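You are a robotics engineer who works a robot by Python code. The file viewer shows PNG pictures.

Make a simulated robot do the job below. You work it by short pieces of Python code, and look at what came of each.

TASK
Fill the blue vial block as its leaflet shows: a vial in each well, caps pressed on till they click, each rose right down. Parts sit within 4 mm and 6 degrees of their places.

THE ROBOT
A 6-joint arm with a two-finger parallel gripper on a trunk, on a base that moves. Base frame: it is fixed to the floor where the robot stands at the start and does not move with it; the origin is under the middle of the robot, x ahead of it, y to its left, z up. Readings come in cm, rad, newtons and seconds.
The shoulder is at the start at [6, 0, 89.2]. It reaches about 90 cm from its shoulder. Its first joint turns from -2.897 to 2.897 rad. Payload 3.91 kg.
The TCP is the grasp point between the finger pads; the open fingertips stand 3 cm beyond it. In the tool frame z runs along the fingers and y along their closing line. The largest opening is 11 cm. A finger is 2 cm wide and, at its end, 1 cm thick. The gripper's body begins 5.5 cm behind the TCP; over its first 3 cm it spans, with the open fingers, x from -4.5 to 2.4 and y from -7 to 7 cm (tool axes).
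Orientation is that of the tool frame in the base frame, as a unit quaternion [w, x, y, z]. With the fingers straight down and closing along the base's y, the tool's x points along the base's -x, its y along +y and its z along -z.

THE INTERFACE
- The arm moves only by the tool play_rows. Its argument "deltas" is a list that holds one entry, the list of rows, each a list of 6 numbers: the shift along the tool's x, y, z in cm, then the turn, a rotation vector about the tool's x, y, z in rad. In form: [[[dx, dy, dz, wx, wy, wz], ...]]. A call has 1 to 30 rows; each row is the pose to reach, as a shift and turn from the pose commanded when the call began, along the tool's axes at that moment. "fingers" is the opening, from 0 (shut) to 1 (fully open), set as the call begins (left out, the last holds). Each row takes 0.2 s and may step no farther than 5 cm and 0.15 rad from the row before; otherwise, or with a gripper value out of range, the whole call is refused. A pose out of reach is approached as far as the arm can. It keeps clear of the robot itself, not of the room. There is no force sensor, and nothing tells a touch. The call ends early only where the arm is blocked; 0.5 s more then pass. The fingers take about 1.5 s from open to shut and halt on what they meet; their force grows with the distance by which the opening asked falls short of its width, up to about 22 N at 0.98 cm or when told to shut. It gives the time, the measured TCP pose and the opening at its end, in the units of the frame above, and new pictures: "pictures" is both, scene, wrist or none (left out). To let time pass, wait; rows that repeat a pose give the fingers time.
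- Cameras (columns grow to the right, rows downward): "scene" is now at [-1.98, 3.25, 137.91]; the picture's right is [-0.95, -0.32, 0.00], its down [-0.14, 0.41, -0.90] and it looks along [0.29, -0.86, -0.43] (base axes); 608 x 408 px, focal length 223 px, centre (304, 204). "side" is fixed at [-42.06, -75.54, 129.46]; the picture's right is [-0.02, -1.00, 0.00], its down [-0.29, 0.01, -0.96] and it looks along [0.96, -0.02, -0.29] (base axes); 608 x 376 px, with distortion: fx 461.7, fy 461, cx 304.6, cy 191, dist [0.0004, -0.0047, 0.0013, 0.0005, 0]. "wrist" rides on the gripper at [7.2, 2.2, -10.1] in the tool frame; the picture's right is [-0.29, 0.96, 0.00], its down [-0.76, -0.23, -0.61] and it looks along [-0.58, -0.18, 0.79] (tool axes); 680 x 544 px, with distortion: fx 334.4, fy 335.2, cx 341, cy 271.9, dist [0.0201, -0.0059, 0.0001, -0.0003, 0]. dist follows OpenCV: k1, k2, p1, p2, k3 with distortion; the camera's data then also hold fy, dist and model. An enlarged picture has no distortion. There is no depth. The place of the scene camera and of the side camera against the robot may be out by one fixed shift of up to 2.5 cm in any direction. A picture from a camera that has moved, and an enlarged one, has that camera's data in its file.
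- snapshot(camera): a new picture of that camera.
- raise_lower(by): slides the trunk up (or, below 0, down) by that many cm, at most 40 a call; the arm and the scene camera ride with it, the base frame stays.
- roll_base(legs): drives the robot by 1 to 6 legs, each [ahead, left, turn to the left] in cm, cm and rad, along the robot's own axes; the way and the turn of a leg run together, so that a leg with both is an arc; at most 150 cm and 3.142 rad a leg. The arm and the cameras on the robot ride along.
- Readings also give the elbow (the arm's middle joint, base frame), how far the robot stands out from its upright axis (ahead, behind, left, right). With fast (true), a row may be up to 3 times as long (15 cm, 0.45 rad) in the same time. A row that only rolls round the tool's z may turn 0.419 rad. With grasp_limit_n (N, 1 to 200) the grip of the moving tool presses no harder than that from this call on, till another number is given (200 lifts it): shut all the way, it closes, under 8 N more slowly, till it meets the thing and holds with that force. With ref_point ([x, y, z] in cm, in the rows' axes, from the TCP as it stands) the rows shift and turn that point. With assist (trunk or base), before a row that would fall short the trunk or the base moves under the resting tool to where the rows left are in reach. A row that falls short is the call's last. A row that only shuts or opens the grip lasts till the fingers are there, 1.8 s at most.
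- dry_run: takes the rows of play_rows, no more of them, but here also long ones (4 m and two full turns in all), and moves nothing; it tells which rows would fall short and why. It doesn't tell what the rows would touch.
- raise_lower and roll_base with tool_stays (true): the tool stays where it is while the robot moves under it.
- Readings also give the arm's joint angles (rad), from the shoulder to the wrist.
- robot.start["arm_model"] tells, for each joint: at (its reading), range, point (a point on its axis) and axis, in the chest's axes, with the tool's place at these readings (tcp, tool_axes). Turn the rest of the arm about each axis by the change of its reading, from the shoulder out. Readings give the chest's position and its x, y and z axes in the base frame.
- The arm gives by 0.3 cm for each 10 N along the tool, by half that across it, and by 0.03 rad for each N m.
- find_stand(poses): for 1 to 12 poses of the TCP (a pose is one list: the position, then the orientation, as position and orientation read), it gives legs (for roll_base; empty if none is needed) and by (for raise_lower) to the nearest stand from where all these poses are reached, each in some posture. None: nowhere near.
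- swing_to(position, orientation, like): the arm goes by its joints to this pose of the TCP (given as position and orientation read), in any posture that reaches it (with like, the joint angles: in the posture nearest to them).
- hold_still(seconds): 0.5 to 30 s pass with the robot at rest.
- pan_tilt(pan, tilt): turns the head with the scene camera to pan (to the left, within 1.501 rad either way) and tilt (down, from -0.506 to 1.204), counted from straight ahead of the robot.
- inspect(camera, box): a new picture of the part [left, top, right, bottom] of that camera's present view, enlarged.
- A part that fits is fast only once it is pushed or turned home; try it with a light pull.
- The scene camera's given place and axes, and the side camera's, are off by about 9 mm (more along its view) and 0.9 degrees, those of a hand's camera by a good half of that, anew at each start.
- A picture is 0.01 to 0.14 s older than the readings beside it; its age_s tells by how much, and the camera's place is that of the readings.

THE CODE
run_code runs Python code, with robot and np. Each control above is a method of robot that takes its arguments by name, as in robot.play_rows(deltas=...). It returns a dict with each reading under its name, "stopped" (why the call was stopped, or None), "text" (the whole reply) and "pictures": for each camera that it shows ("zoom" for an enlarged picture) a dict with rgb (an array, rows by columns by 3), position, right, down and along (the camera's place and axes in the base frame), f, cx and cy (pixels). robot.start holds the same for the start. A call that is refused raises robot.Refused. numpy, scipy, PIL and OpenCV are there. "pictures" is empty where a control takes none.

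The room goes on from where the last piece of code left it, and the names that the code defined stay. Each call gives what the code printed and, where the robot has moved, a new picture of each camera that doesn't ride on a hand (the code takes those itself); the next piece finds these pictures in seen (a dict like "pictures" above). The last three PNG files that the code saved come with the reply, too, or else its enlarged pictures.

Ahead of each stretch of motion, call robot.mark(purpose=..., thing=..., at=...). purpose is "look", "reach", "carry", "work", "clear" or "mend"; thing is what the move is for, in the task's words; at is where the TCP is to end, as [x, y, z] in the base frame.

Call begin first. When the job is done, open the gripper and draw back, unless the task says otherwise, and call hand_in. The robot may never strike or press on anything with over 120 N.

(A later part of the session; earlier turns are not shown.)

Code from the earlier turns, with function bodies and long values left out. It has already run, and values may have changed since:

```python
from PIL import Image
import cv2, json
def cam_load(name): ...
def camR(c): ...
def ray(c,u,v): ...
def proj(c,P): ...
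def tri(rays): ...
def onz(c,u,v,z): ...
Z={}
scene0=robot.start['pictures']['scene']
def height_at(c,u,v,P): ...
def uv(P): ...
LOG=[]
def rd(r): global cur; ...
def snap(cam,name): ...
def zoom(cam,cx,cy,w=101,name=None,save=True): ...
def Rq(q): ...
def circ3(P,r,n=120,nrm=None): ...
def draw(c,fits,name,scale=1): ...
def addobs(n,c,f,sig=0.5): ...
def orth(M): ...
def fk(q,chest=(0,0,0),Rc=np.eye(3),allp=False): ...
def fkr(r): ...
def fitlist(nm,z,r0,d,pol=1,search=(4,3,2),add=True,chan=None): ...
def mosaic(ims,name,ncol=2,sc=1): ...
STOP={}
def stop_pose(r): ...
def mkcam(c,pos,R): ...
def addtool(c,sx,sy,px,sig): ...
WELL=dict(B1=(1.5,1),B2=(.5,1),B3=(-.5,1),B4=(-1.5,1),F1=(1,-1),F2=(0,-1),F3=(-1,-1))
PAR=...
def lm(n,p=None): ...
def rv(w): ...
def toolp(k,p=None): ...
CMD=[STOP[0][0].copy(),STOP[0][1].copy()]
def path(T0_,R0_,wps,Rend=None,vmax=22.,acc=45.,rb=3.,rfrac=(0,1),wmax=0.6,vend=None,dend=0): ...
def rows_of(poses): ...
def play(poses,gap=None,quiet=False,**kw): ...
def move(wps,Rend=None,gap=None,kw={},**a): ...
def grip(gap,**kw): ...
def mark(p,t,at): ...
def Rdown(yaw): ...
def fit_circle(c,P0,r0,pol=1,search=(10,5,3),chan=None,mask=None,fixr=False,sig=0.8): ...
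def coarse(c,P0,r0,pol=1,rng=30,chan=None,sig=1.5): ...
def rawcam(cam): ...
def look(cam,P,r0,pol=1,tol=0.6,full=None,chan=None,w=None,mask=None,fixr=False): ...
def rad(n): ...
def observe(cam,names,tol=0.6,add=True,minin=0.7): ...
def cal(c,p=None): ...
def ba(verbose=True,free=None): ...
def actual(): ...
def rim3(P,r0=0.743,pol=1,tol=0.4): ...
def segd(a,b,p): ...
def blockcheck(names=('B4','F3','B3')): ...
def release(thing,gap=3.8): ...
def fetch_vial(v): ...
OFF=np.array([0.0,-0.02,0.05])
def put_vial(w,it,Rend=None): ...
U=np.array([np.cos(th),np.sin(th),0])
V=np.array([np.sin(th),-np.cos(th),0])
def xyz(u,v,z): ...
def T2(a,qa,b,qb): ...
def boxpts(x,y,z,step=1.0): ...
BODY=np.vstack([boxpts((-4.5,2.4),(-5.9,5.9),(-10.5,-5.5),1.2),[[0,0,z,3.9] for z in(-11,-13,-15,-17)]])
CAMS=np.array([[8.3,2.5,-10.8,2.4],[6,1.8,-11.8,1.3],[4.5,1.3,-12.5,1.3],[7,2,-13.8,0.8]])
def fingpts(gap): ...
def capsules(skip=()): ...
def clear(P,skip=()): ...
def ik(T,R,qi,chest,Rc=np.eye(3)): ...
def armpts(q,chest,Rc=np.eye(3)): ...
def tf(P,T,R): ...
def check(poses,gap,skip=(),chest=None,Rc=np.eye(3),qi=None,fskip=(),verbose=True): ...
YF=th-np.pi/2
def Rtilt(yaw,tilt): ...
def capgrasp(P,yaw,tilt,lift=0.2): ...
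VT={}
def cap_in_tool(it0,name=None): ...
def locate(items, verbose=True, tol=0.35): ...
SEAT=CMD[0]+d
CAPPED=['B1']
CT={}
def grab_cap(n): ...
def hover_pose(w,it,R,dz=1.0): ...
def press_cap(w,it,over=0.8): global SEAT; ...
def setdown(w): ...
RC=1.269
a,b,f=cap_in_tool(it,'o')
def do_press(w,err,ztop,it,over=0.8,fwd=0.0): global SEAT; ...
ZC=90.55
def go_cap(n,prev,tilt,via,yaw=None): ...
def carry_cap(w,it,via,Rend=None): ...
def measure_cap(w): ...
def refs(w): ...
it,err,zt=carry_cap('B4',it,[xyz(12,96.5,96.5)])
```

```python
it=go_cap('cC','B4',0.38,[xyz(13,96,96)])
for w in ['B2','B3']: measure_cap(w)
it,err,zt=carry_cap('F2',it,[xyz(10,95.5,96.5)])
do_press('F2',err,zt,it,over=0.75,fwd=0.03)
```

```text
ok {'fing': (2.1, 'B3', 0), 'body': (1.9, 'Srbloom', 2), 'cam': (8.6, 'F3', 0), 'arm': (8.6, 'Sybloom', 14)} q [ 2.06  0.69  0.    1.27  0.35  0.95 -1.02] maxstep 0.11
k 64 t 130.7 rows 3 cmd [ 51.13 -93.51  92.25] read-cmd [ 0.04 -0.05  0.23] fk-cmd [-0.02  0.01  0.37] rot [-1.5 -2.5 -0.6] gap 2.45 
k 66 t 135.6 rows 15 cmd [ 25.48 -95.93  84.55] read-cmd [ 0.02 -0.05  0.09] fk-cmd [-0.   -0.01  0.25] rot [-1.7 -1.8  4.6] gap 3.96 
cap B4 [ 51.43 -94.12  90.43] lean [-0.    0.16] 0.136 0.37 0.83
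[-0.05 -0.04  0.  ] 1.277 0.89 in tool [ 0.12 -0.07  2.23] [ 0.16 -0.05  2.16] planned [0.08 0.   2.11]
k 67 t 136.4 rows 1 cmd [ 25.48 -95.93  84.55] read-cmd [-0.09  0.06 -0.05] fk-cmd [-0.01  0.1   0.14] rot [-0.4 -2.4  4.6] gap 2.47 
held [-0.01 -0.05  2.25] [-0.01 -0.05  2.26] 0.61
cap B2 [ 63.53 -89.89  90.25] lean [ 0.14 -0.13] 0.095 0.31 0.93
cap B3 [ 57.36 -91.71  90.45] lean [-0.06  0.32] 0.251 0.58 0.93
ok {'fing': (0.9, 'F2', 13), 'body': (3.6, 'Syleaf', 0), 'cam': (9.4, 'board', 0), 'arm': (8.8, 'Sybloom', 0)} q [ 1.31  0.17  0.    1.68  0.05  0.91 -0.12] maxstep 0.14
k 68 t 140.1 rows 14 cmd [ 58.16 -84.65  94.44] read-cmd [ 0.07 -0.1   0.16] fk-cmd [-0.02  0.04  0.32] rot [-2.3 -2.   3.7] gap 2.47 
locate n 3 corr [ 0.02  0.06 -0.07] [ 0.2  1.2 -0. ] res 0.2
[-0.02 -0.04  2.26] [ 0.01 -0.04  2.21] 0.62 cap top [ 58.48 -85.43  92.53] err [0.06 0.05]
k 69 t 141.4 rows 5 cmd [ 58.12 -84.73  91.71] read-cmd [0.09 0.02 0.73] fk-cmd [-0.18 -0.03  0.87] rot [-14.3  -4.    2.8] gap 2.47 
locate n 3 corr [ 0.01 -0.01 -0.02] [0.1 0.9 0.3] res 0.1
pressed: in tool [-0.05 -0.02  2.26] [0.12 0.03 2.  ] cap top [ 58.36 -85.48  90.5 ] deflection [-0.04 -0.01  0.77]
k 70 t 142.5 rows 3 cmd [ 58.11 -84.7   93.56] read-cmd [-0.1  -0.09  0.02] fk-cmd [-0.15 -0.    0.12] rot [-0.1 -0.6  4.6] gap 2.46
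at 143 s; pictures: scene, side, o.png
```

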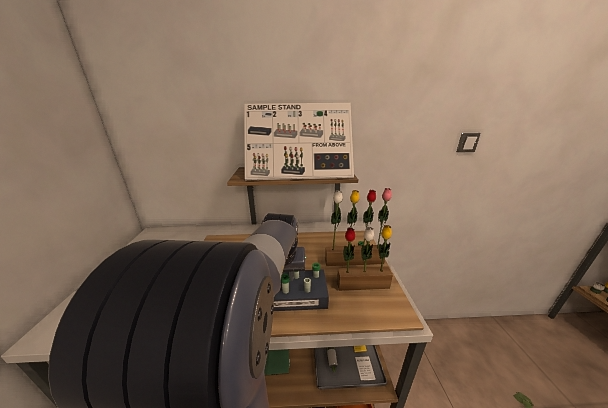

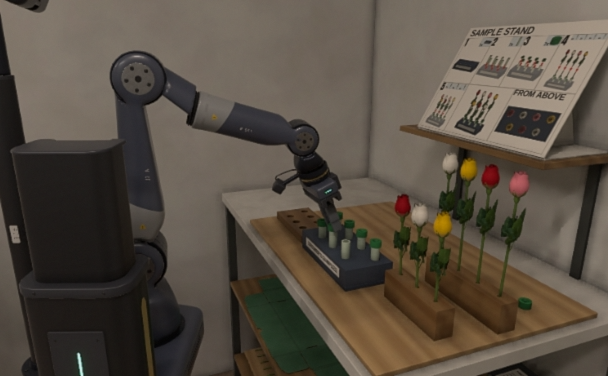

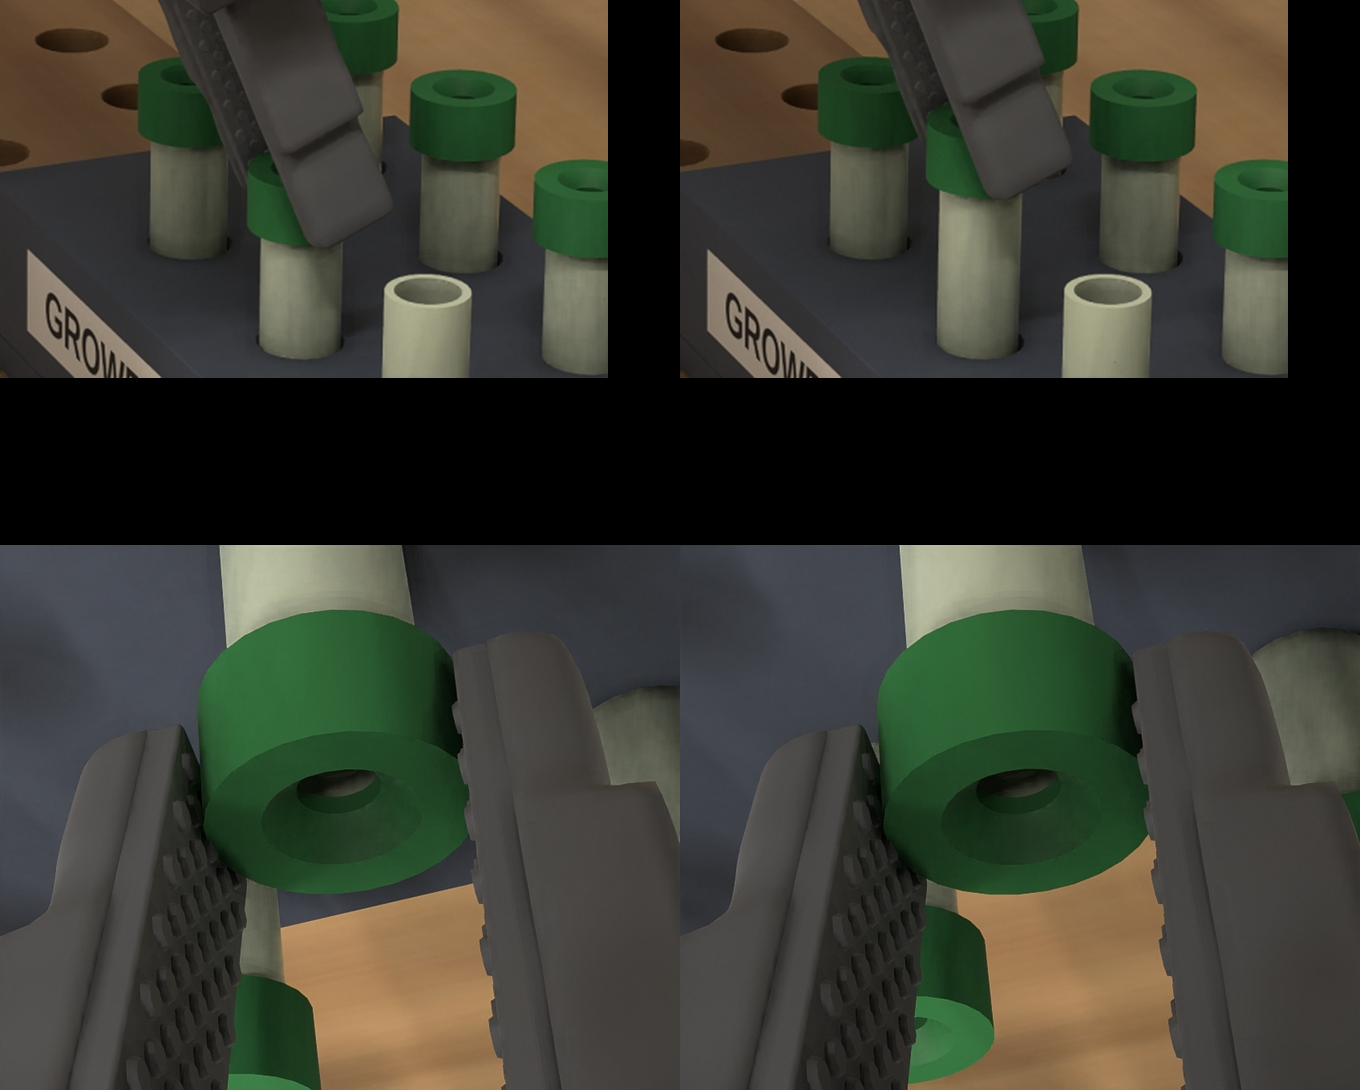

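```python
import time
print('base uv',uv(np.array(cur['chest position'])))
def vmaxb(u0):
    return 56.0 if u0>-15 else 88.9-np.sqrt(max(33.0**2-(u0+15.3)**2,0))
t0=time.time(); res_=[]
F4=fingpts(4.0); F4=F4[F4[:,2]>-10]
for u0 in(-10,-20,-28,-36):
  ch=xyz(u0,vmaxb(u0),89.22)
  for dy in(0.5,0.8,1.1,1.4,1.7):
    for t in(0.45,0.6,0.75):
        T,R=capgrasp(lm('cD'),YF+dy,t)
        hb=min(min(clear(tf(BODY,T,R)).values()),min(clear(tf(CAMS,T,R)).values()),min(clear(tf(F4,T,R),('board','bench')).values()))
        q,ok=ik(T,R,[1.3,1.0,0,0.8,-0.5,1,0],ch)
        d=clear(armpts(q,ch)); n=min(d,key=d.get)
        print(u0,round(vmaxb(u0)),dy,t,'hand',round(hb,1),'arm',round(d[n],1),n,ok,q)
print(time.time()-t0)
```

```text
base uv [22.39 55.43 89.23]
-10 56 0.5 0.45 hand -3.6 arm -5.5 Lpleaf True [ 1.32  1.02  0.    0.7   0.29  1.07 -0.7 ]
-10 56 0.5 0.6 hand -4.3 arm -4.8 Lpleaf True [ 1.35  0.96  0.    0.86  0.45  0.87 -0.85]
-10 56 0.5 0.75 hand -2.7 arm -2.3 Lpleaf True [ 1.38  0.92  0.    1.    0.7   0.72 -1.09]
-10 56 0.8 0.45 hand -1.4 arm -3.2 Lpleaf True [ 1.35  1.1   0.    0.55  0.38  1.24 -1.02]
-10 56 0.8 0.6 hand -1.3 arm -2.0 Lpleaf True [ 1.39  1.05  0.    0.69  0.55  1.1  -1.16]
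-10 56 0.8 0.75 hand -0.5 arm -0.1 Lpleaf True [ 1.43  1.02  0.    0.81  0.76  1.01 -1.34]
-10 56 1.1 0.45 hand 0.7 arm -2.2 Lpleaf True [ 1.37  1.22  0.    0.3   0.43  1.48 -1.27]
-10 56 1.1 0.6 hand 0.5 arm 0.1 Lpleaf True [ 1.42  1.19  0.    0.42  0.59  1.39 -1.37]
-10 56 1.1 0.75 hand -0.2 arm 2.5 Lpleaf True [ 1.46  1.17  0.    0.51  0.75  1.33 -1.48]
-10 56 1.4 0.45 hand 2.0 arm -0.8 Syleaf False [ 1.38  1.47  0.    0.03  0.47  1.85 -1.43]
-10 56 1.4 0.6 hand 1.4 arm 1.2 Syleaf False [ 1.42  1.48  0.    0.03  0.62  1.81 -1.45]
-10 56 1.4 0.75 hand 1.3 arm 3.0 Syleaf False [ 1.46  1.49  0.    0.03  0.77  1.79 -1.48]
-10 56 1.7 0.45 hand 2.6 arm -2.9 Lh False [ 1.37  1.63  0.    0.03  0.5   2.01 -1.58]
-10 56 1.7 0.6 hand 2.8 arm -4.1 board False [ 1.41  1.68  0.    0.03  0.67  2.01 -1.5 ]
-10 56 1.7 0.75 hand 3.3 arm -5.4 board False [ 1.44  1.74  0.    0.03  0.85  2.01 -1.41]
-20 56 0.5 0.45 hand -3.6 arm -5.5 Lpleaf True [ 1.16  1.    0.    0.73  0.22  1.01 -0.53]
-20 56 0.5 0.6 hand -4.3 arm -4.8 Lpleaf True [ 1.18  0.94  0.    0.91  0.37  0.79 -0.66]
-20 56 0.5 0.75 hand -2.7 arm -2.3 Lpleaf True [ 1.2   0.89  0.    1.05  0.61  0.6  -0.9 ]
-20 56 0.8 0.45 hand -1.4 arm -2.9 Lpleaf True [ 1.2   1.06  0.    0.62  0.34  1.16 -0.88]
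-20 56 0.8 0.6 hand -1.3 arm -2.0 Lpleaf True [ 1.23  1.01  0.    0.77  0.52  0.99 -1.03]
-20 56 0.8 0.75 hand -0.5 arm -0.1 Lpleaf True [ 1.26  0.97  0.    0.9   0.74  0.87 -1.23]
-20 56 1.1 0.45 hand 0.7 arm -1.4 Lpleaf True [ 1.22  1.16  0.    0.42  0.41  1.37 -1.16]
-20 56 1.1 0.6 hand 0.5 arm 0.8 Lpleaf True [ 1.26  1.12  0.    0.56  0.57  1.25 -1.28]
-20 56 1.1 0.75 hand -0.2 arm 2.9 Lpleaf True [ 1.3   1.1   0.    0.66  0.76  1.18 -1.42]
-20 56 1.4 0.45 hand 2.0 arm -0.9 Lpleaf False [ 1.24  1.36  0.    0.03  0.45  1.68 -1.36]
-20 56 1.4 0.6 hand 1.4 arm 1.7 Lpleaf True [ 1.28  1.32  0.    0.16  0.6   1.59 -1.43]
-20 56 1.4 0.75 hand 1.3 arm 4.0 Lpleaf True [ 1.32  1.31  0.    0.25  0.75  1.54 -1.51]
-20 56 1.7 0.45 hand 2.6 arm -0.4 Lh False [ 1.23  1.55  0.    0.03  0.5   2.01 -1.5 ]
-20 56 1.7 0.6 hand 2.8 arm -0.9 board False [ 1.27  1.62  0.    0.03  0.67  2.01 -1.44]
-20 56 1.7 0.75 hand 3.3 arm -0.4 board False [ 1.31  1.66  0.    0.03  0.84  2.01 -1.4 ]
-28 58 0.5 0.45 hand -3.6 arm -5.5 Lpleaf True [ 1.02  0.96  0.    0.81  0.17  0.95 -0.38]
-28 58 0.5 0.6 hand -4.3 arm -4.8 Lpleaf True [ 1.04  0.9   0.    0.98  0.28  0.71 -0.49]
-28 58 0.5 0.75 hand -2.7 arm -2.3 Lpleaf True [ 1.06  0.85  0.    1.13  0.51  0.5  -0.71]
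-28 58 0.8 0.45 hand -1.4 arm -2.9 Lpleaf True [ 1.07  1.01  0.    0.72  0.31  1.07 -0.76]
-28 58 0.8 0.6 hand -1.3 arm -2.0 Lpleaf True [ 1.1   0.95  0.    0.88  0.48  0.88 -0.91]
-28 58 0.8 0.75 hand -0.5 arm -0.1 Lpleaf True [ 1.13  0.91  0.    1.01  0.72  0.74 -1.15]
-28 58 1.1 0.45 hand 0.7 arm -0.7 Lpleaf True [ 1.1   1.08  0.    0.57  0.39  1.25 -1.07]
-28 58 1.1 0.6 hand 0.5 arm 1.0 Lpleaf True [ 1.14  1.04  0.    0.71  0.57  1.12 -1.21]
-28 58 1.1 0.75 hand -0.2 arm 2.9 Lpleaf True [ 1.18  1.02  0.    0.82  0.77  1.04 -1.38]
-28 58 1.4 0.45 hand 2.0 arm 0.1 Lpleaf True [ 1.12  1.21  0.    0.33  0.43  1.48 -1.32]
-28 58 1.4 0.6 hand 1.4 arm 2.6 Lpleaf True [ 1.16  1.18  0.    0.44  0.59  1.41 -1.41]
-28 58 1.4 0.75 hand 1.3 arm 4.9 Lpleaf True [ 1.2   1.17  0.    0.52  0.76  1.36 -1.52]
-28 58 1.7 0.45 hand 2.6 arm 0.8 Lpleaf False [ 1.12  1.45  0.    0.03  0.47  1.85 -1.48]
-28 58 1.7 0.6 hand 2.8 arm 3.4 Lpleaf False [ 1.16  1.47  0.    0.03  0.62  1.83 -1.49]
-28 58 1.7 0.75 hand 3.3 arm 6.1 Lpleaf False [ 1.2   1.49  0.    0.03  0.77  1.81 -1.51]
-36 63 0.5 0.45 hand -3.6 arm -5.5 Lpleaf True [ 0.87  0.89  0.    0.95  0.09  0.87 -0.21]
-36 63 0.5 0.6 hand -4.3 arm -4.8 Lpleaf True [ 0.88  0.83  0.    1.11  0.17  0.62 -0.28]
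-36 63 0.5 0.75 hand -2.7 arm -2.3 Lpleaf True [ 0.89  0.79  0.    1.25  0.33  0.38 -0.44]
-36 63 0.8 0.45 hand -1.4 arm -2.9 Lpleaf True [ 0.92  0.91  0.    0.9   0.26  0.95 -0.62]
-36 63 0.8 0.6 hand -1.3 arm -2.0 Lpleaf True [ 0.95  0.86  0.    1.05  0.44  0.75 -0.78]
-36 63 0.8 0.75 hand -0.5 arm -0.1 Lpleaf True [ 0.97  0.83  0.    1.18  0.71  0.59 -1.05]
-36 63 1.1 0.45 hand 0.7 arm -0.2 Lpleaf True [ 0.96  0.97  0.    0.79  0.37  1.1  -0.97]
-36 63 1.1 0.6 hand 0.5 arm 1.0 Lpleaf True [ 1.    0.93  0.    0.92  0.56  0.96 -1.13]
-36 63 1.1 0.75 hand -0.2 arm 2.9 Lpleaf True [ 1.03  0.91  0.    1.03  0.79  0.87 -1.35]
-36 63 1.4 0.45 hand 2.0 arm 1.4 Lpleaf True [ 0.98  1.05  0.    0.63  0.43  1.3  -1.26]
-36 63 1.4 0.6 hand 1.4 arm 3.5 Lpleaf True [ 1.03  1.03  0.    0.73  0.6   1.22 -1.38]
-36 63 1.4 0.75 hand 1.3 arm 5.8 Lpleaf True [ 1.07  1.02  0.    0.81  0.78  1.17 -1.52]
-36 63 1.7 0.45 hand 2.6 arm 1.7 Lpleaf True [ 0.99  1.18  0.    0.4   0.45  1.53 -1.49]
-36 63 1.7 0.6 hand 2.8 arm 4.0 Lpleaf True [ 1.04  1.18  0.    0.44  0.6   1.51 -1.56]
-36 63 1.7 0.75 hand 3.3 arm 6.3 Lpleaf True [ 1.08  1.19  0.    0.48  0.75  1.5  -1.64]
1.1513152122497559
at 143 s; pictures: none, as the robot has not moved
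```

```python
c=cal(dict(scene0,cam='scene',k=-1))
for n,q in dict(l1=(410,341),l2=(422,308),l3=(482,333),l4=(403,387),l5=(433,393),l6=(448,394),l7=(473,375),l8=(478,394),l9=(497,359),l10=(520,400),leg=(535,378),rackleg=(465,263),benchleg=(318,333)).items():
    print(n,uv(onz(c,*q,0)))
print('table corner',[uv(onz(c,592,258,z)) for z in (70,80,90)])
im=cv2.resize(scene0['rgb'][230:408,330:608],None,fx=3,fy=3,interpolation=cv2.INTER_CUBIC); Image.fromarray(im).save('o.png')
p=zoom('scene',500,330,w=216,name='c_floor')
c=cal(Z['c_floor'])
```

```text
l1 [-71.04  82.45   0.  ]
l2 [-91.18 105.83   0.  ]
l3 [-119.88   85.31    0.  ]
l4 [-55.72  58.48   0.  ]
l5 [-69.98  55.14   0.  ]
l6 [-77.43  54.35   0.  ]
l7 [-96.54  62.16   0.  ]
l8 [-92.78  53.61   0.  ]
l9 [-116.45   69.52    0.  ]
l10 [-111.92   50.17    0.  ]
leg [-128.92   59.14    0.  ]
rackleg [-155.8   151.34    0.  ]
benchleg [-13.94  90.58   0.  ]
table corner [array([-138.63,   72.76,   70.  ]), array([-118.55,   61.47,   80.  ]), array([-98.47,  50.18,  90.  ])]
at 143 s; pictures: o.png, c_floor.png
```

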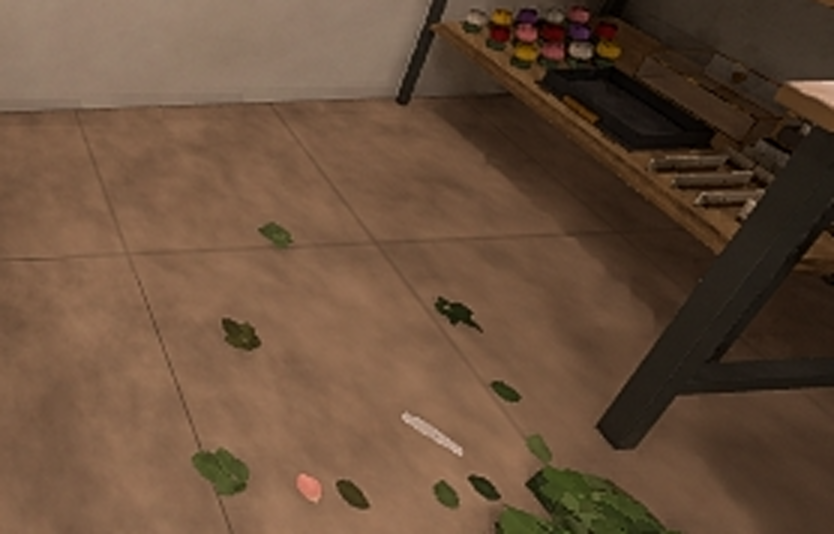

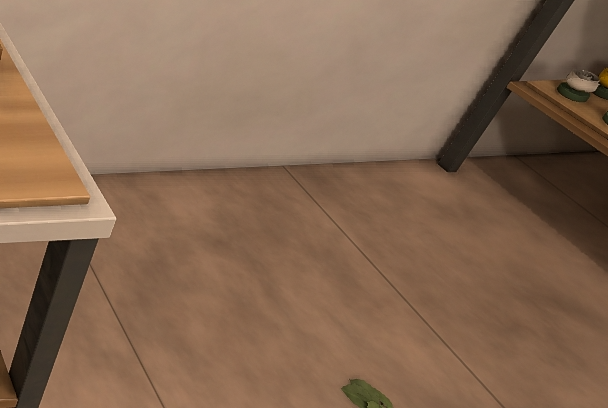

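```python
for u0,v0 in((-25,57.8),(-28,58.3),(-32,59.3)):
  ch=xyz(u0,v0,89.22)
  for dy in(1.35,1.45,1.55):
    for t in(0.55,0.65,0.72):
        T,R=capgrasp(lm('cD'),YF+dy,t)
        o=[]
        q,ok=ik(T,R,[1.3,1.0,0,0.8,-0.5,1,0],ch)
        for P in (tf(BODY,T,R),tf(CAMS,T,R),armpts(q,ch)):
            d=clear(P); n=min(d,key=d.get); o.append((round(d[n],1),n))
        print(u0,dy,t,o,ok,q[3].round(2))
p=zoom('side',510,250,w=170,name='s_pink')
c=cal(p)
im=p['rgb'].copy()
for z in (95,97,99,101,103):
    for q in proj(c,circ3(xyz(-9.75,118.65,z),2.3,40)): cv2.circle(im,(int(q[0]),int(q[1])),0,(255,0,0),-1)
Image.fromarray(im).save('s_pink.png')
```

```text
-25 1.35 0.55 [(1.4, 'Lh'), (5.8, 'Lh'), (1.3, 'Lpleaf')] True 0.41
-25 1.35 0.65 [(1.1, 'Lh'), (5.5, 'board'), (2.9, 'Lpleaf')] True 0.47
-25 1.35 0.72 [(1.0, 'Lh'), (4.8, 'board'), (4.0, 'Lpleaf')] True 0.51
-25 1.45 0.55 [(1.8, 'Lh'), (6.6, 'board'), (1.5, 'Lpleaf')] True 0.29
-25 1.45 0.65 [(1.6, 'Lh'), (5.7, 'board'), (3.1, 'Lpleaf')] True 0.34
-25 1.45 0.72 [(1.6, 'Lh'), (5.1, 'board'), (4.2, 'Lpleaf')] True 0.37
-25 1.55 0.55 [(2.3, 'Lpleaf'), (6.8, 'board'), (1.5, 'Lpleaf')] True 0.11
-25 1.55 0.65 [(2.4, 'Lh'), (5.9, 'board'), (3.1, 'Lpleaf')] True 0.16
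-25 1.55 0.72 [(2.3, 'Lh'), (5.4, 'board'), (4.2, 'Lpleaf')] True 0.18
-28 1.35 0.55 [(1.4, 'Lh'), (5.8, 'Lh'), (1.7, 'Lpleaf')] True 0.45
-28 1.35 0.65 [(1.1, 'Lh'), (5.5, 'board'), (3.3, 'Lpleaf')] True 0.51
-28 1.35 0.72 [(1.0, 'Lh'), (4.8, 'board'), (4.4, 'Lpleaf')] True 0.55
-28 1.45 0.55 [(1.8, 'Lh'), (6.6, 'board'), (1.8, 'Lpleaf')] True 0.33
-28 1.45 0.65 [(1.6, 'Lh'), (5.7, 'board'), (3.5, 'Lpleaf')] True 0.39
-28 1.45 0.72 [(1.6, 'Lh'), (5.1, 'board'), (4.6, 'Lpleaf')] True 0.42
-28 1.55 0.55 [(2.3, 'Lpleaf'), (6.8, 'board'), (2.0, 'Lpleaf')] True 0.18
-28 1.55 0.65 [(2.4, 'Lh'), (5.9, 'board'), (3.6, 'Lpleaf')] True 0.23
-28 1.55 0.72 [(2.3, 'Lh'), (5.4, 'board'), (4.7, 'Lpleaf')] True 0.26
-32 1.35 0.55 [(1.4, 'Lh'), (5.8, 'Lh'), (2.1, 'Lpleaf')] True 0.5
-32 1.35 0.65 [(1.1, 'Lh'), (5.5, 'board'), (3.7, 'Lpleaf')] True 0.57
-32 1.35 0.72 [(1.0, 'Lh'), (4.8, 'board'), (4.7, 'Lpleaf')] True 0.61
-32 1.45 0.55 [(1.8, 'Lh'), (6.6, 'board'), (2.3, 'Lpleaf')] True 0.4
-32 1.45 0.65 [(1.6, 'Lh'), (5.7, 'board'), (3.9, 'Lpleaf')] True 0.46
-32 1.45 0.72 [(1.6, 'Lh'), (5.1, 'board'), (5.0, 'Lpleaf')] True 0.5
-32 1.55 0.55 [(2.3, 'Lpleaf'), (6.8, 'board'), (2.5, 'Lpleaf')] True 0.27
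-32 1.55 0.65 [(2.4, 'Lh'), (5.9, 'board'), (4.1, 'Lpleaf')] True 0.32
-32 1.55 0.72 [(2.3, 'Lh'), (5.4, 'board'), (5.3, 'Lpleaf')] True 0.36
at 143 s; pictures: s_pink.png
```

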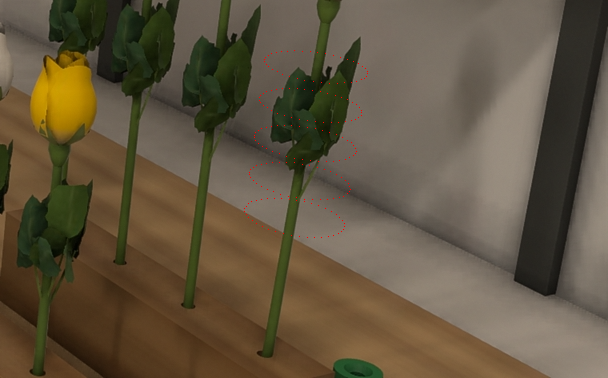

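```python
S0=SEAT-[0,0,0.2]
RD_=Rtilt(YF+0.35,0.5)
ps=path(S0,CMD[1],[np.r_[S0[:2],97.0],xyz(20,93,98)],RD_,rb=3,rfrac=(0.25,1))
ok,best,qs=check(ps,4.0,skip=('F2',),fskip=('board','bench')); assert ok and min(v[0] for v in best.values())>1
ch0=np.array(cur['chest position']); dB=xyz(-25,57.6,0)-ch0*[1,1,0]; print(dB)
for s in np.linspace(0,1,9): check([(ps[-1][0]+s*dB,RD_)],4.0,chest=ch0+s*dB,qi=qs[-1])
setdown('F2'); release('cap',gap=4.0); play(ps)
def roll(d):
    T0_,R0_=stop_pose(cur); off=T0_-CMD[0]; Roff=R0_@CMD[1].T
    r=rd(robot.roll_base(legs=[[float(d[0]),float(d[1]),0.0]])); k=len(LOG)-1; STOP[k]=stop_pose(r)
    CMD[0]=STOP[k][0]-off; CMD[1]=orth(Roff.T@STOP[k][1]); print(r['text']); print('base uv',uv(np.array(r['chest position'])),'tcp uv',uv(CMD[0]))
    assert not r['stopped']
mark('reach','cap',CMD[0]+dB)
roll(dB)
```

```text
ok {'fing': (2.0, 'F1', 0), 'body': (7.8, 'F1', 0), 'cam': (13.1, 'F1', 0), 'arm': (18.0, 'F1', 0)} q [ 1.62 -0.02  0.    1.79  0.39  1.03 -0.91] maxstep 0.23
[-43.57 -18.78   0.  ]
ok {'fing': (6.4, 'F3', 0), 'body': (12.4, 'Srbloom', 0), 'cam': (20.8, 'F3', 0), 'arm': (21.2, 'Srbloom', 0)} q [ 1.62 -0.02  0.    1.79  0.39  1.03 -0.91] maxstep 
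ok {'fing': (7.4, 'F3', 0), 'body': (8.9, 'Srbloom', 0), 'cam': (20.9, 'Srbloom', 0), 'arm': (19.1, 'Srbloom', 0)} q [ 1.62 -0.02  0.    1.79  0.39  1.03 -0.91] maxstep 
ok {'fing': (7.1, 'Srleaf', 0), 'body': (8.0, 'Srbloom', 0), 'cam': (19.6, 'Srbloom', 0), 'arm': (18.2, 'Srbloom', 0)} q [ 1.62 -0.02  0.    1.79  0.39  1.03 -0.91] maxstep 
ok {'fing': (6.8, 'Swleaf', 0), 'body': (7.8, 'Swbloom', 0), 'cam': (19.4, 'Swbloom', 0), 'arm': (18.0, 'Swbloom', 0)} q [ 1.62 -0.02  0.    1.79  0.39  1.03 -0.91] maxstep 
ok {'fing': (7.0, 'Syleaf', 0), 'body': (8.2, 'Sybloom', 0), 'cam': (19.7, 'Sybloom', 0), 'arm': (18.2, 'Sybloom', 0)} q [ 1.62 -0.02  0.    1.79  0.39  1.03 -0.91] maxstep 
ok {'fing': (8.1, 'Syleaf', 0), 'body': (9.9, 'Sybloom', 0), 'cam': (20.1, 'Sybloom', 0), 'arm': (18.9, 'Sybloom', 0)} q [ 1.62 -0.02  0.    1.79  0.39  1.03 -0.91] maxstep 
ok {'fing': (10.0, 'Syleaf', 0), 'body': (11.6, 'Sybloom', 0), 'cam': (21.6, 'board', 0), 'arm': (20.8, 'Sybloom', 0)} q [ 1.62 -0.02  0.    1.79  0.39  1.03 -0.91] maxstep 
ok {'fing': (13.4, 'Syleaf', 0), 'body': (14.0, 'Sybloom', 0), 'cam': (22.6, 'board', 0), 'arm': (23.7, 'Sybloom', 0)} q [ 1.62 -0.02  0.    1.79  0.39  1.03 -0.91] maxstep 
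ok {'fing': (16.0, 'board', 0), 'body': (17.9, 'Sybloom', 0), 'cam': (24.9, 'board', 0), 'arm': (24.2, 'bench', 0)} q [ 1.62 -0.02  0.    1.79  0.39  1.03 -0.91] maxstep 
k 71 t 143.6 rows 3 cmd [ 58.11 -84.7   92.26] read-cmd [-0.07 -0.11  0.2 ] fk-cmd [-0.19  0.01  0.28] rot [-3.6 -1.6  3.7] gap 2.46 
k 73 t 145.9 rows 7 cmd [ 51.58 -79.93  98.  ] read-cmd [ 0.05  0.05 -0.04] fk-cmd [-0.11  0.07  0.06] rot [-7.5 -1.5  0.5] gap 3.98 
time_s: 148.7
position: [8.74, -98.91, 97.96]
orientation: [0.225, 0.404, 0.881, -0.105]
finger_gap: 3.98
joint angles: [1.621, -0.024, 0.0, 1.794, 0.396, 1.028, -0.909]
elbow: [4.05, -59.1, 125.86]
trunk travel left (down, up): [-33.2, 25.8]
robot x, y, heading: [-2.52, -62.63, 0.001]
stands out: [29.6, 29.6, 29.6, 39.6]
chest position: [-2.31, -62.8, 89.3]
chest axes: [[1.0, -0.0017, 0.0], [0.0017, 1.0, -0.0001], [0.0, 0.0001, 1.0]]
head pan, tilt: [-1.248, 0.443]
base uv [-24.36  57.93  89.3 ] tcp uv [-26.81  95.56  98.01]
at 149 s; pictures: scene, side
```

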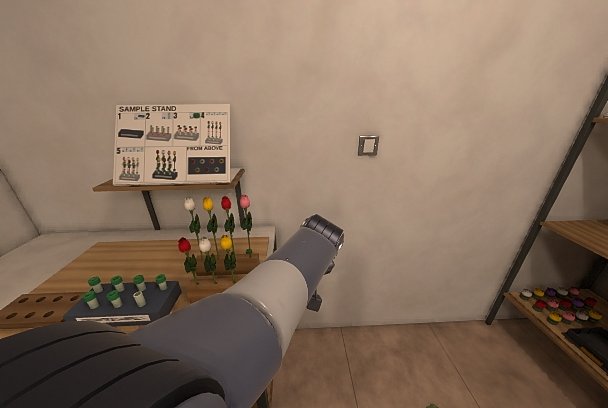

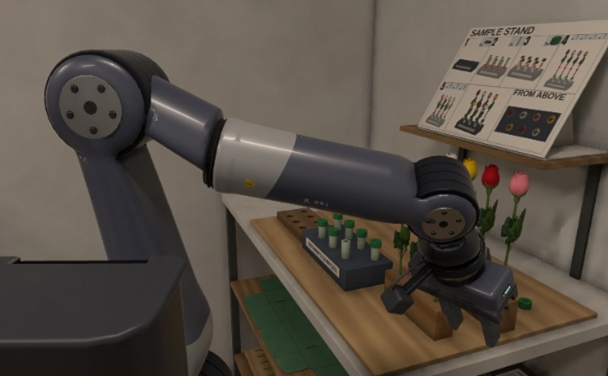

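```python
f,c=look('side',VT['F3'],0.743,tol=0.3); g,c2=look('scene',VT['F3'],0.743,tol=0.5); print(f['P']-VT['F3'],g['P']-VT['F3'],f['inl'],g['inl'])
ims=[]
for w in CAPPED:
    P=np.r_[lm(w)[:2],ZC]
    f,c=look('side',P,1.27,pol=0,tol=0.35); g2,c2=look('scene',P+(g['P']-VT['F3']),1.27,pol=0,tol=0.35)
    o,d=ray(c2,*g2['px']); X,e=tri([ray(c,*f['px']),(o-(g['P']-VT['F3']),d)])
    print(w,'side',f['P']-P,round(f['inl'],2),'scene',g2['P']-(g['P']-VT['F3'])-P,round(g2['inl'],2),'tri',X,round(e[0],3))
p=zoom('side',348,240,w=90,name='s_z'); p=zoom('scene',125,295,w=101,name='c_z')
G,RD_=capgrasp(lm('cD'),YF+1.42,0.65,0.22); GD=G-OFF; PRE=GD+[0,0,3.5]-U*1.5
ps=path(CMD[0],CMD[1],[xyz(-24,122,95),PRE+[0,0,2]-U*4,PRE],RD_,rb=[10,3],rfrac=(0.0,0.8))
ok,best,qs=check(ps,4.0,fskip=('board','bench')); print(len(ps)); check(path(PRE,RD_,[GD]),4.0,fskip=('board','bench'),qi=qs[-1])
print(robot.dry_run(deltas=[rows_of(ps+[(GD,RD_)])])['text'])
```

```text
[0. 0. 0.] [-0.09  0.01  0.  ] 1.0 1.0
B1 side [-0.03  0.1   0.  ] 0.52 scene [0.02 0.06 0.  ] 0.94 tri [ 69.35 -87.42  90.56] 0.018
F1 side [0.08 0.02 0.  ] 0.89 scene [0.08 0.01 0.  ] 0.85 tri [ 64.41 -83.21  90.55] 0.002
B2 side [0.02 0.06 0.  ] 0.93 scene [0.04 0.05 0.  ] 0.95 tri [ 63.43 -89.71  90.55] 0.007
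B3 side [0.04 0.08 0.  ] 0.93 scene [0.05 0.07 0.  ] 0.92 tri [ 57.44 -91.95  90.56] 0.004
B4 side [0.  0.1 0. ] 0.93 scene [0.01 0.08 0.  ] 0.93 tri [ 51.42 -94.19  90.56] 0.005
F2 side [0.07 0.04 0.  ] 0.97 scene [0.06 0.04 0.  ] 0.97 tri [ 58.4  -85.44  90.56] 0.001
ok {'fing': (4.3, 'Lh', 11), 'body': (1.2, 'Lpleaf', 14), 'cam': (8.9, 'Lh', 14), 'arm': (4.5, 'Lpleaf', 14)} q [ 1.25  1.2   0.    0.32  0.65  1.55 -1.45] maxstep 0.21
15
ok {'fing': (4.0, 'Lh', 2), 'body': (1.1, 'Lpleaf', 0), 'cam': (5.6, 'board', 2), 'arm': (3.0, 'Lpleaf', 2)} q [ 1.23  1.21  0.    0.4   0.65  1.46 -1.49] maxstep 0.05
every row is in reach
at 149 s; pictures: scene, side, s_z.png, c_z.png
```

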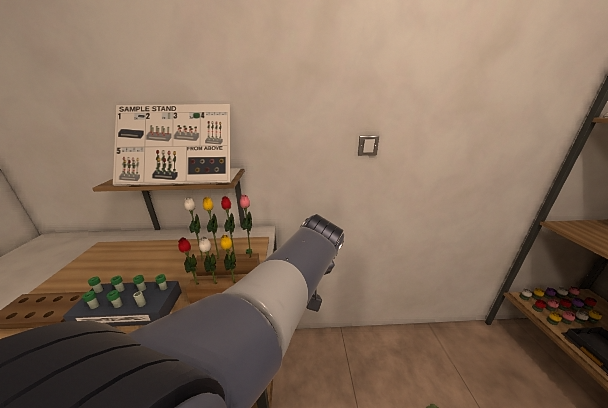

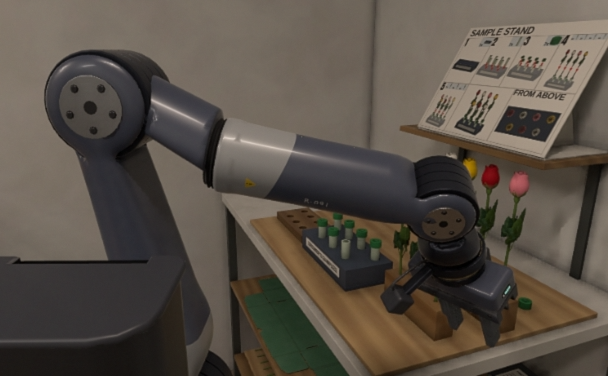

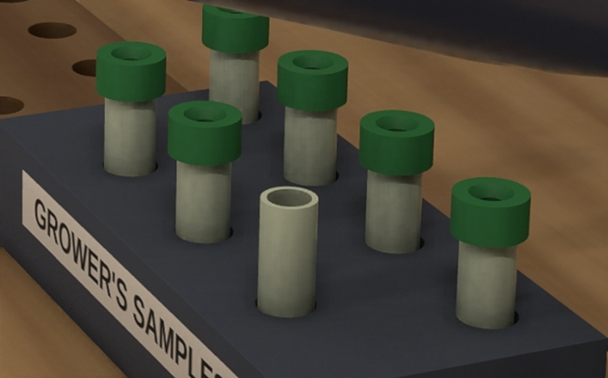

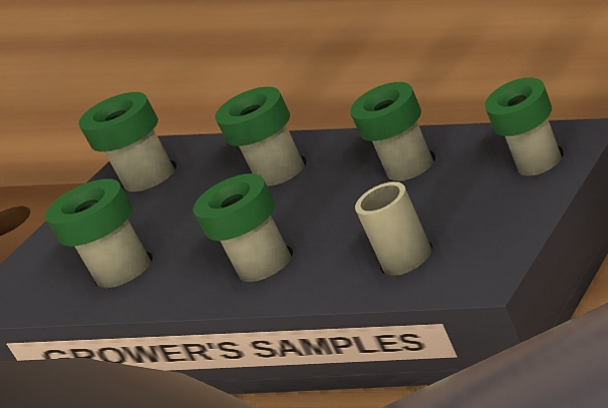

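```python
CT={'B1':np.array([69.38,-87.44,90.55]),'F1':np.array([64.41,-83.21,90.55]),'B2':np.array([63.43,-89.71,90.55]),'B3':np.array([57.45,-91.95,90.55]),'B4':np.array([51.43,-94.19,90.55]),'F2':np.array([58.42,-85.44,90.55])}
PRE=GD+[0,0,2.2]-U*2.5+V*0.4
ps=path(CMD[0],CMD[1],[xyz(-23,124,93),PRE+[0,0,1.5]-U*4,PRE],RD_,rb=[10,3],rfrac=(0.0,0.8),vmax=20)
ok,best,qs=check(ps,4.0,fskip=('board','bench')); assert ok and min(v[0] for v in best.values())>1.3
mark('reach','cap',GD+OFF)
play(ps)
T,R=actual(); f,c=look('wrist',lm('cD'),1.272,pol=0,tol=0.7)
Pr=c['position']+(f['P']-c['position'])*RC/f['r']
print(f['P']-lm('cD'),Pr-lm('cD'),round(f['r'],3),round(f['inl'],2))
Image.fromarray(draw(c,[f],None)).save('o.png')
q=proj(cal(rawcam('side')),lm('cD'))[0]; p=zoom('side',q[0],q[1]-20,w=150,name='s_z')
p=snap('wrist','w')
```

```text
ok {'fing': (4.7, 'Lh', 15), 'body': (2.1, 'Lpleaf', 15), 'cam': (8.9, 'board', 15), 'arm': (5.2, 'Lpleaf', 15)} q [ 1.27  1.23  0.    0.3   0.65  1.55 -1.47] maxstep 0.22
k 75 t 153.0 rows 16 cmd [  35.91 -124.03   86.58] read-cmd [-0.06 -0.02  0.2 ] fk-cmd [-0.07  0.08  0.03] rot [-5.5 -1.2  0.4] gap 3.98 
[-0.25 -0.04  0.  ] [-0.13 -0.03 -0.06] 1.259 0.97
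at 153 s; pictures: scene, side, o.png, s_z.png, w.png
```

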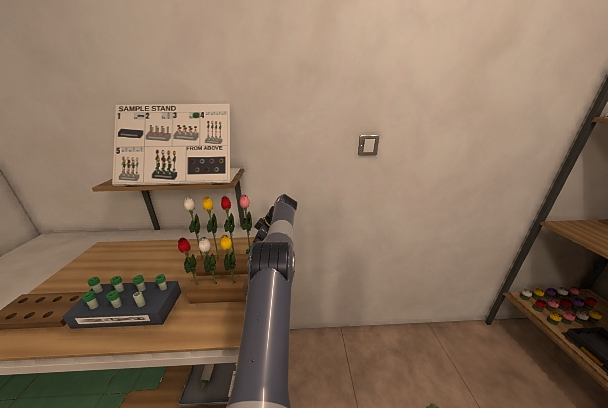

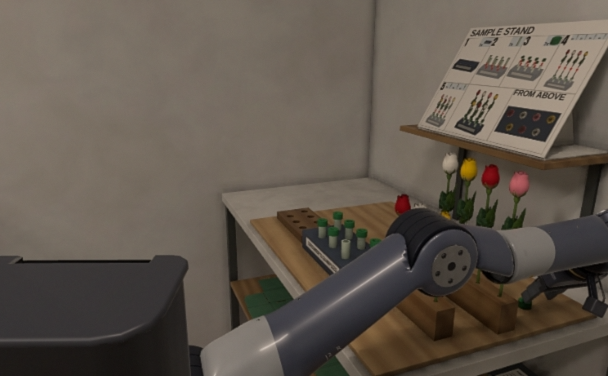

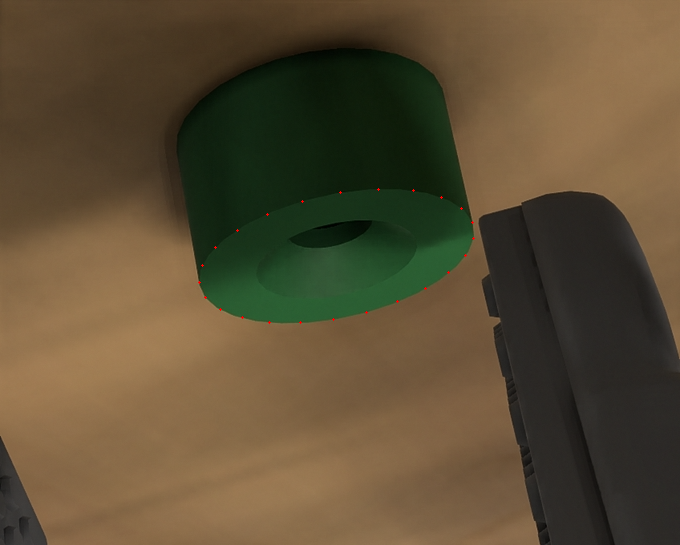

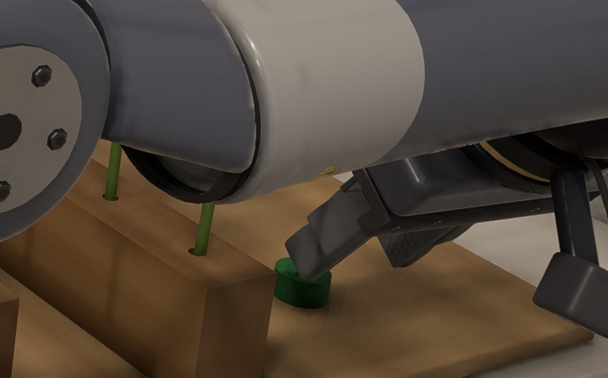

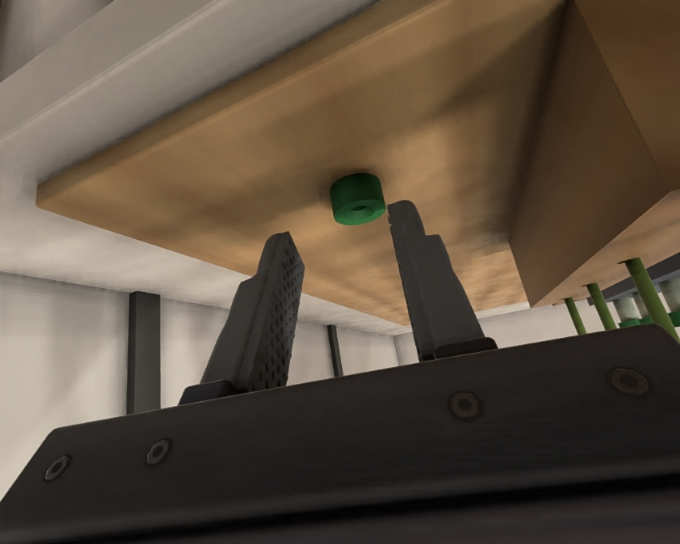

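```python
G=GD+np.array([-0.09,-0.08,-0.08])
move([G+[0,0,0.8]-U*0.5,G],vmax=6,rb=1.0)
T,R=actual(); f,c=look('wrist',lm('cD'),1.272,pol=0,tol=0.5)
Pr=c['position']+(f['P']-c['position'])*RC/f['r']; it=R.T@(Pr-T); print(R.T@(f['P']-T),it,f['inl'],'planned',RD_.T@(lm('cD')-GD-OFF))
assert abs(it[1])<0.35 and abs(it[2]-2.2)<0.35
grip(0)
a,b,f=cap_in_tool(it*[1,0,1],'o'); print('held',a,b,round(f['inl'],2)); it=0.75*a+0.25*b
RG=Rtilt(YF+0.15,0.65)
ps=path(CMD[0],CMD[1],[CMD[0]+[0,0,3.0]-U*2+V*0.5,xyz(-22,126,94),xyz(-21,97,97)],RG,rb=[2.5,9],rfrac=(0.2,1.0),vmax=20)
ok,best,qs=check(ps,2.5,fskip=('board','bench')); print(len(ps))
ch0=np.array(cur['chest position']); dB=xyz(8,56,0)-ch0*[1,1,0]; print(dB)
for s in np.linspace(0,1,7): check([(ps[-1][0]+s*dB,RG)],2.5,chest=ch0+s*dB,qi=qs[-1])
```

```text
k 76 t 154.1 rows 4 cmd [  38.02 -122.85   84.3 ] read-cmd [ 0.02 -0.01  0.09] fk-cmd [0.08 0.12 0.11] rot [-4.1 -1.1  0.6] gap 3.98 
[0.36 0.07 1.98] [0.22 0.02 2.22] 0.9166666666666666 planned [0.13 0.   2.2 ]
k 77 t 154.9 rows 1 cmd [  38.02 -122.85   84.3 ] read-cmd [ 0.03 -0.07  0.1 ] fk-cmd [-0.01 -0.01  0.15] rot [-4.4 -0.3 -1.3] gap 2.35 
held [0.22 0.01 2.22] [0.2  0.01 2.25] 0.65
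ok {'fing': (5.0, 'Lh', 0), 'body': (1.8, 'Lpleaf', 1), 'cam': (6.5, 'board', 0), 'arm': (3.5, 'Lpleaf', 0)} q [ 1.38 -0.1   0.    1.94  0.3   0.7  -0.48] maxstep 0.23
17
[29.51 13.41  0.  ]
ok {'fing': (11.8, 'Syleaf', 0), 'body': (11.9, 'Sybloom', 0), 'cam': (18.8, 'board', 0), 'arm': (22.2, 'Sybloom', 0)} q [ 1.38 -0.1   0.    1.94  0.3   0.7  -0.48] maxstep 
ok {'fing': (7.9, 'Syleaf', 0), 'body': (9.5, 'Sybloom', 0), 'cam': (18.4, 'board', 0), 'arm': (19.8, 'Sybloom', 0)} q [ 1.38 -0.1   0.    1.94  0.3   0.7  -0.48] maxstep 
ok {'fing': (5.9, 'Syleaf', 0), 'body': (8.9, 'Sybloom', 0), 'cam': (18.6, 'board', 0), 'arm': (18.3, 'Sybloom', 0)} q [ 1.38 -0.1   0.    1.94  0.3   0.7  -0.48] maxstep 
ok {'fing': (5.5, 'Syleaf', 0), 'body': (8.5, 'Sybloom', 0), 'cam': (18.7, 'board', 0), 'arm': (18.0, 'Sybloom', 0)} q [ 1.38 -0.1   0.    1.94  0.3   0.7  -0.48] maxstep 
ok {'fing': (5.3, 'Swleaf', 0), 'body': (8.3, 'Swbloom', 0), 'cam': (18.7, 'Swbloom', 0), 'arm': (17.8, 'Swbloom', 0)} q [ 1.38 -0.1   0.    1.94  0.3   0.7  -0.48] maxstep 
ok {'fing': (5.6, 'Srleaf', 0), 'body': (8.1, 'Swbloom', 0), 'cam': (19.0, 'board', 0), 'arm': (18.1, 'Srbloom', 0)} q [ 1.38 -0.1   0.    1.94  0.3   0.7  -0.48] maxstep 
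ok {'fing': (6.5, 'F3', 0), 'body': (8.4, 'Srbloom', 0), 'cam': (19.2, 'board', 0), 'arm': (18.8, 'Srbloom', 0)} q [ 1.38 -0.1   0.    1.94  0.3   0.7  -0.48] maxstep
at 155 s; pictures: scene, side, o.png
```

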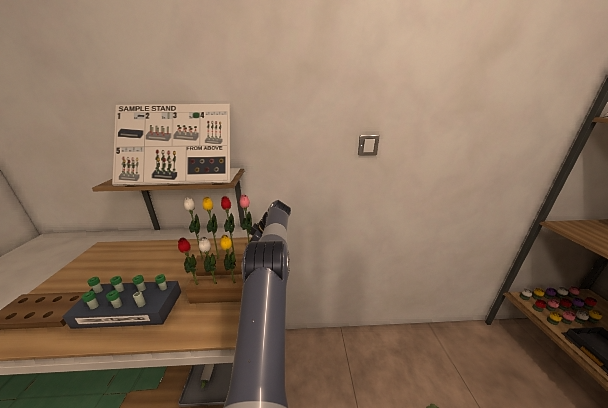

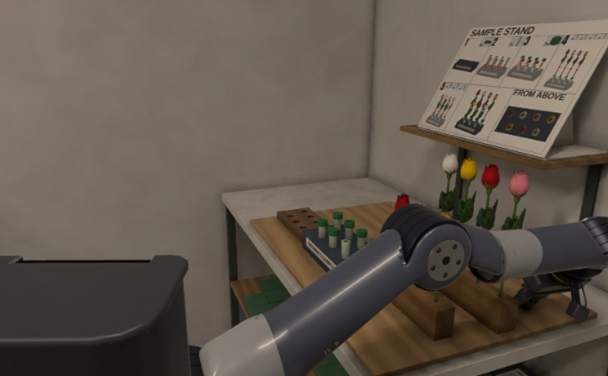

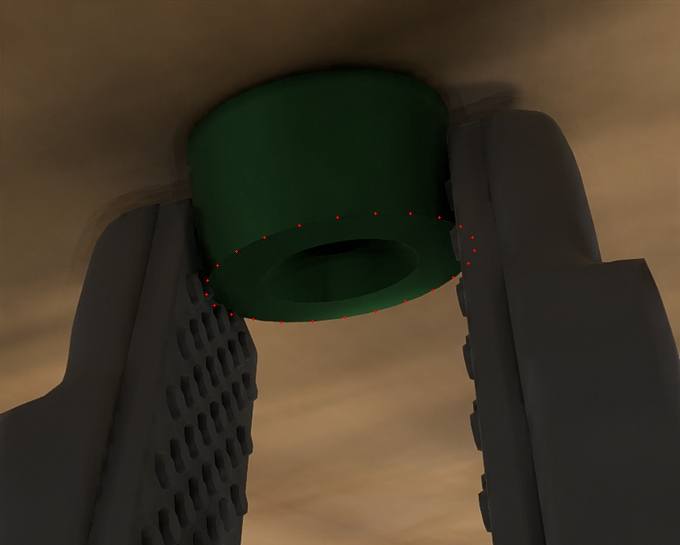

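```python
def rosepose(P,yaw,tilt,zs=2.35):
    R=Rtilt(yaw,tilt); return np.array(P)-R@[0,0,zs],R
def sight(camp,P,q,ch):
    A=armpts(q,ch); A[:10,3]=np.linspace(6,7,10); d=(P-camp)/np.linalg.norm(P-camp); w=A[:,:3]-camp; t=np.clip(w@d,0,None)
    return (np.linalg.norm(w-t[:,None]*d,axis=1)-A[:,3]).min()
camoff=np.array(rawcam('scene')['position'])+PAR['scene'][:3]-np.array(cur['chest position']); print(camoff)
sidep=cal(rawcam('side'))['position']
for u0 in(-8,0,8,16):
  ch=xyz(u0,56,89.22); print('u0',u0)
  for n,P,z in [('Lp',xyz(-9.85,118.76,0),103.2),('Lp',xyz(-9.85,118.76,0),112),('B1',lm('B1'),114),('B1',lm('B1'),104.5),('B2',lm('B2'),114),('B4',lm('B4'),114),('Sy',xyz(-6.2,106.6,0),96.7),('F1',lm('F1'),107),('F1',lm('F1'),98),('F3',lm('F3'),107),('F3',lm('F3'),98)]:
    T,R=rosepose(np.r_[P[:2],z],YF,np.pi/4); q,ok=ik(T,R,[1.3,0.3,0,1.2,0,1,0],ch)
    print('  ',n,z,ok,q,'scene',round(sight(ch+camoff,np.r_[P[:2],91],q,ch),1),'side',round(sight(sidep,np.r_[P[:2],91],q,ch),1))
```

```text
[-3.07  3.37 49.1 ]
u0 -8
   Lp 103.2 True [ 1.38  0.41  0.    1.21  0.17  0.76 -0.24] scene -1.4 side 17.7
   Lp 112 True [ 1.38  0.41  0.    0.95  0.14  1.01 -0.19] scene -1.4 side 25.0
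   B1 114 True [ 0.36  0.53  0.    0.72 -0.57  1.35  0.81] scene -2.5 side 18.3
   B1 104.5 True [ 0.36  0.5   0.    1.04 -0.63  1.11  0.99] scene -2.6 side 18.5
   B2 114 True [ 0.46  0.38  0.    0.92 -0.53  1.25  0.76] scene -2.9 side 20.4
   B4 114 True [ 0.72  0.17  0.    1.18 -0.38  1.1   0.54] scene -1.9 side 25.1
   Sy 96.7 True [ 1.33  0.12  0.    1.75  0.18  0.49 -0.24] scene -1.4 side 13.9
   F1 107 True [ 0.31  0.32  0.    1.21 -0.65  1.15  1.03] scene -3.6 side 17.6
   F1 98 True [ 0.31  0.36  0.    1.42 -0.75  0.95  1.22] scene -3.3 side 17.4
   F3 107 True [ 0.55  0.07  0.    1.49 -0.54  0.99  0.82] scene -1.9 side 22.1
   F3 98 True [ 0.55  0.13  0.    1.7  -0.68  0.76  1.03] scene -2.6 side 17.9
u0 0
   Lp 103.2 True [ 1.54  0.46  0.    1.13  0.32  0.82 -0.47] scene -1.7 side 17.7
   Lp 112 True [ 1.54  0.47  0.    0.86  0.27  1.07 -0.37] scene -1.6 side 25.0
   B1 114 True [ 0.49  0.35  0.    0.96 -0.52  1.23  0.74] scene -2.9 side 22.4
   B1 104.5 True [ 0.49  0.34  0.    1.26 -0.59  0.99  0.91] scene -3.0 side 22.5
   B2 114 True [ 0.61  0.23  0.    1.1  -0.45  1.15  0.64] scene -2.7 side 24.8
   B4 114 True [ 0.93  0.08  0.    1.27 -0.23  1.04  0.32] scene -0.3 side 30.1
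   Sy 96.7 True [ 1.56  0.17  0.    1.7   0.47  0.57 -0.65] scene -2.5 side 13.9
   F1 107 True [ 0.45  0.16  0.    1.4  -0.6   1.05  0.92] scene -3.2 side 21.6
   F1 98 True [ 0.45  0.21  0.    1.61 -0.72  0.83  1.13] scene -3.4 side 18.8
   F3 107 True [ 0.77 -0.04  0.    1.59 -0.4   0.89  0.58] scene -0.0 side 24.9
   F3 98 True [ 0.77  0.01  0.    1.82 -0.52  0.64  0.75] scene -0.1 side 17.9
u0 8
   Lp 103.2 True [ 1.69  0.56  0.    1.    0.43  0.91 -0.63] scene -2.7 side 17.7
   Lp 112 True [ 1.69  0.58  0.    0.71  0.37  1.16 -0.51] scene -2.3 side 25.0
   B1 114 True [ 0.65  0.21  0.    1.13 -0.43  1.14  0.61] scene -2.5 side 26.9
   B1 104.5 True [ 0.65  0.21  0.    1.41 -0.51  0.88  0.76] scene -2.5 side 23.9
   B2 114 True [ 0.8   0.13  0.    1.22 -0.33  1.07  0.46] scene -1.3 side 29.5
   B4 114 True [ 1.17  0.05  0.    1.3  -0.03  1.01  0.04] scene 0.1 side 30.2
   Sy 96.7 True [ 1.76  0.26  0.    1.59  0.63  0.68 -0.92] scene -3.4 side 13.9
   F1 107 True [ 0.63  0.02  0.    1.53 -0.49  0.95  0.74] scene -0.8 side 25.9
   F1 98 True [ 0.63  0.08  0.    1.76 -0.63  0.71  0.93] scene -1.7 side 18.8
   F3 107 True [ 1.05 -0.11  0.    1.65 -0.16  0.83  0.22] scene 0.1 side 24.9
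   F3 98 True [ 1.05 -0.06  0.    1.88 -0.22  0.55  0.31] scene -0.2 side 17.9
u0 16
   Lp 103.2 True [ 1.82  0.69  0.    0.79  0.49  1.04 -0.73] scene -4.0 side 17.7
   Lp 112 True [ 1.82  0.74  0.    0.44  0.44  1.3  -0.59] scene -3.8 side 25.0
   B1 114 True [ 0.84  0.11  0.    1.24 -0.29  1.06  0.41] scene -0.9 side 31.3
   B1 104.5 True [ 0.84  0.11  0.    1.52 -0.36  0.79  0.53] scene -0.9 side 23.9
   B2 114 True [ 1.03  0.06  0.    1.29 -0.15  1.02  0.21] scene -0.1 side 31.4
   B4 114 True [ 1.42  0.07  0.    1.28  0.17  1.02 -0.24] scene 0.1 side 30.2
   Sy 96.7 True [ 1.92  0.38  0.    1.44  0.7   0.8  -1.07] scene -4.1 side 13.9
   F1 107 True [ 0.88 -0.08  0.    1.62 -0.31  0.86  0.45] scene 0.1 side 26.0
   F1 98 True [ 0.88 -0.02  0.    1.85 -0.42  0.6   0.6 ] scene 0.2 side 18.8
   F3 107 True [ 1.35 -0.11  0.    1.65  0.13  0.83 -0.19] scene -0.3 side 24.9
   F3 98 True [ 1.35 -0.06  0.    1.88  0.19  0.55 -0.26] scene -1.4 side 17.9
at 155 s; pictures: none, as the robot has not moved
```

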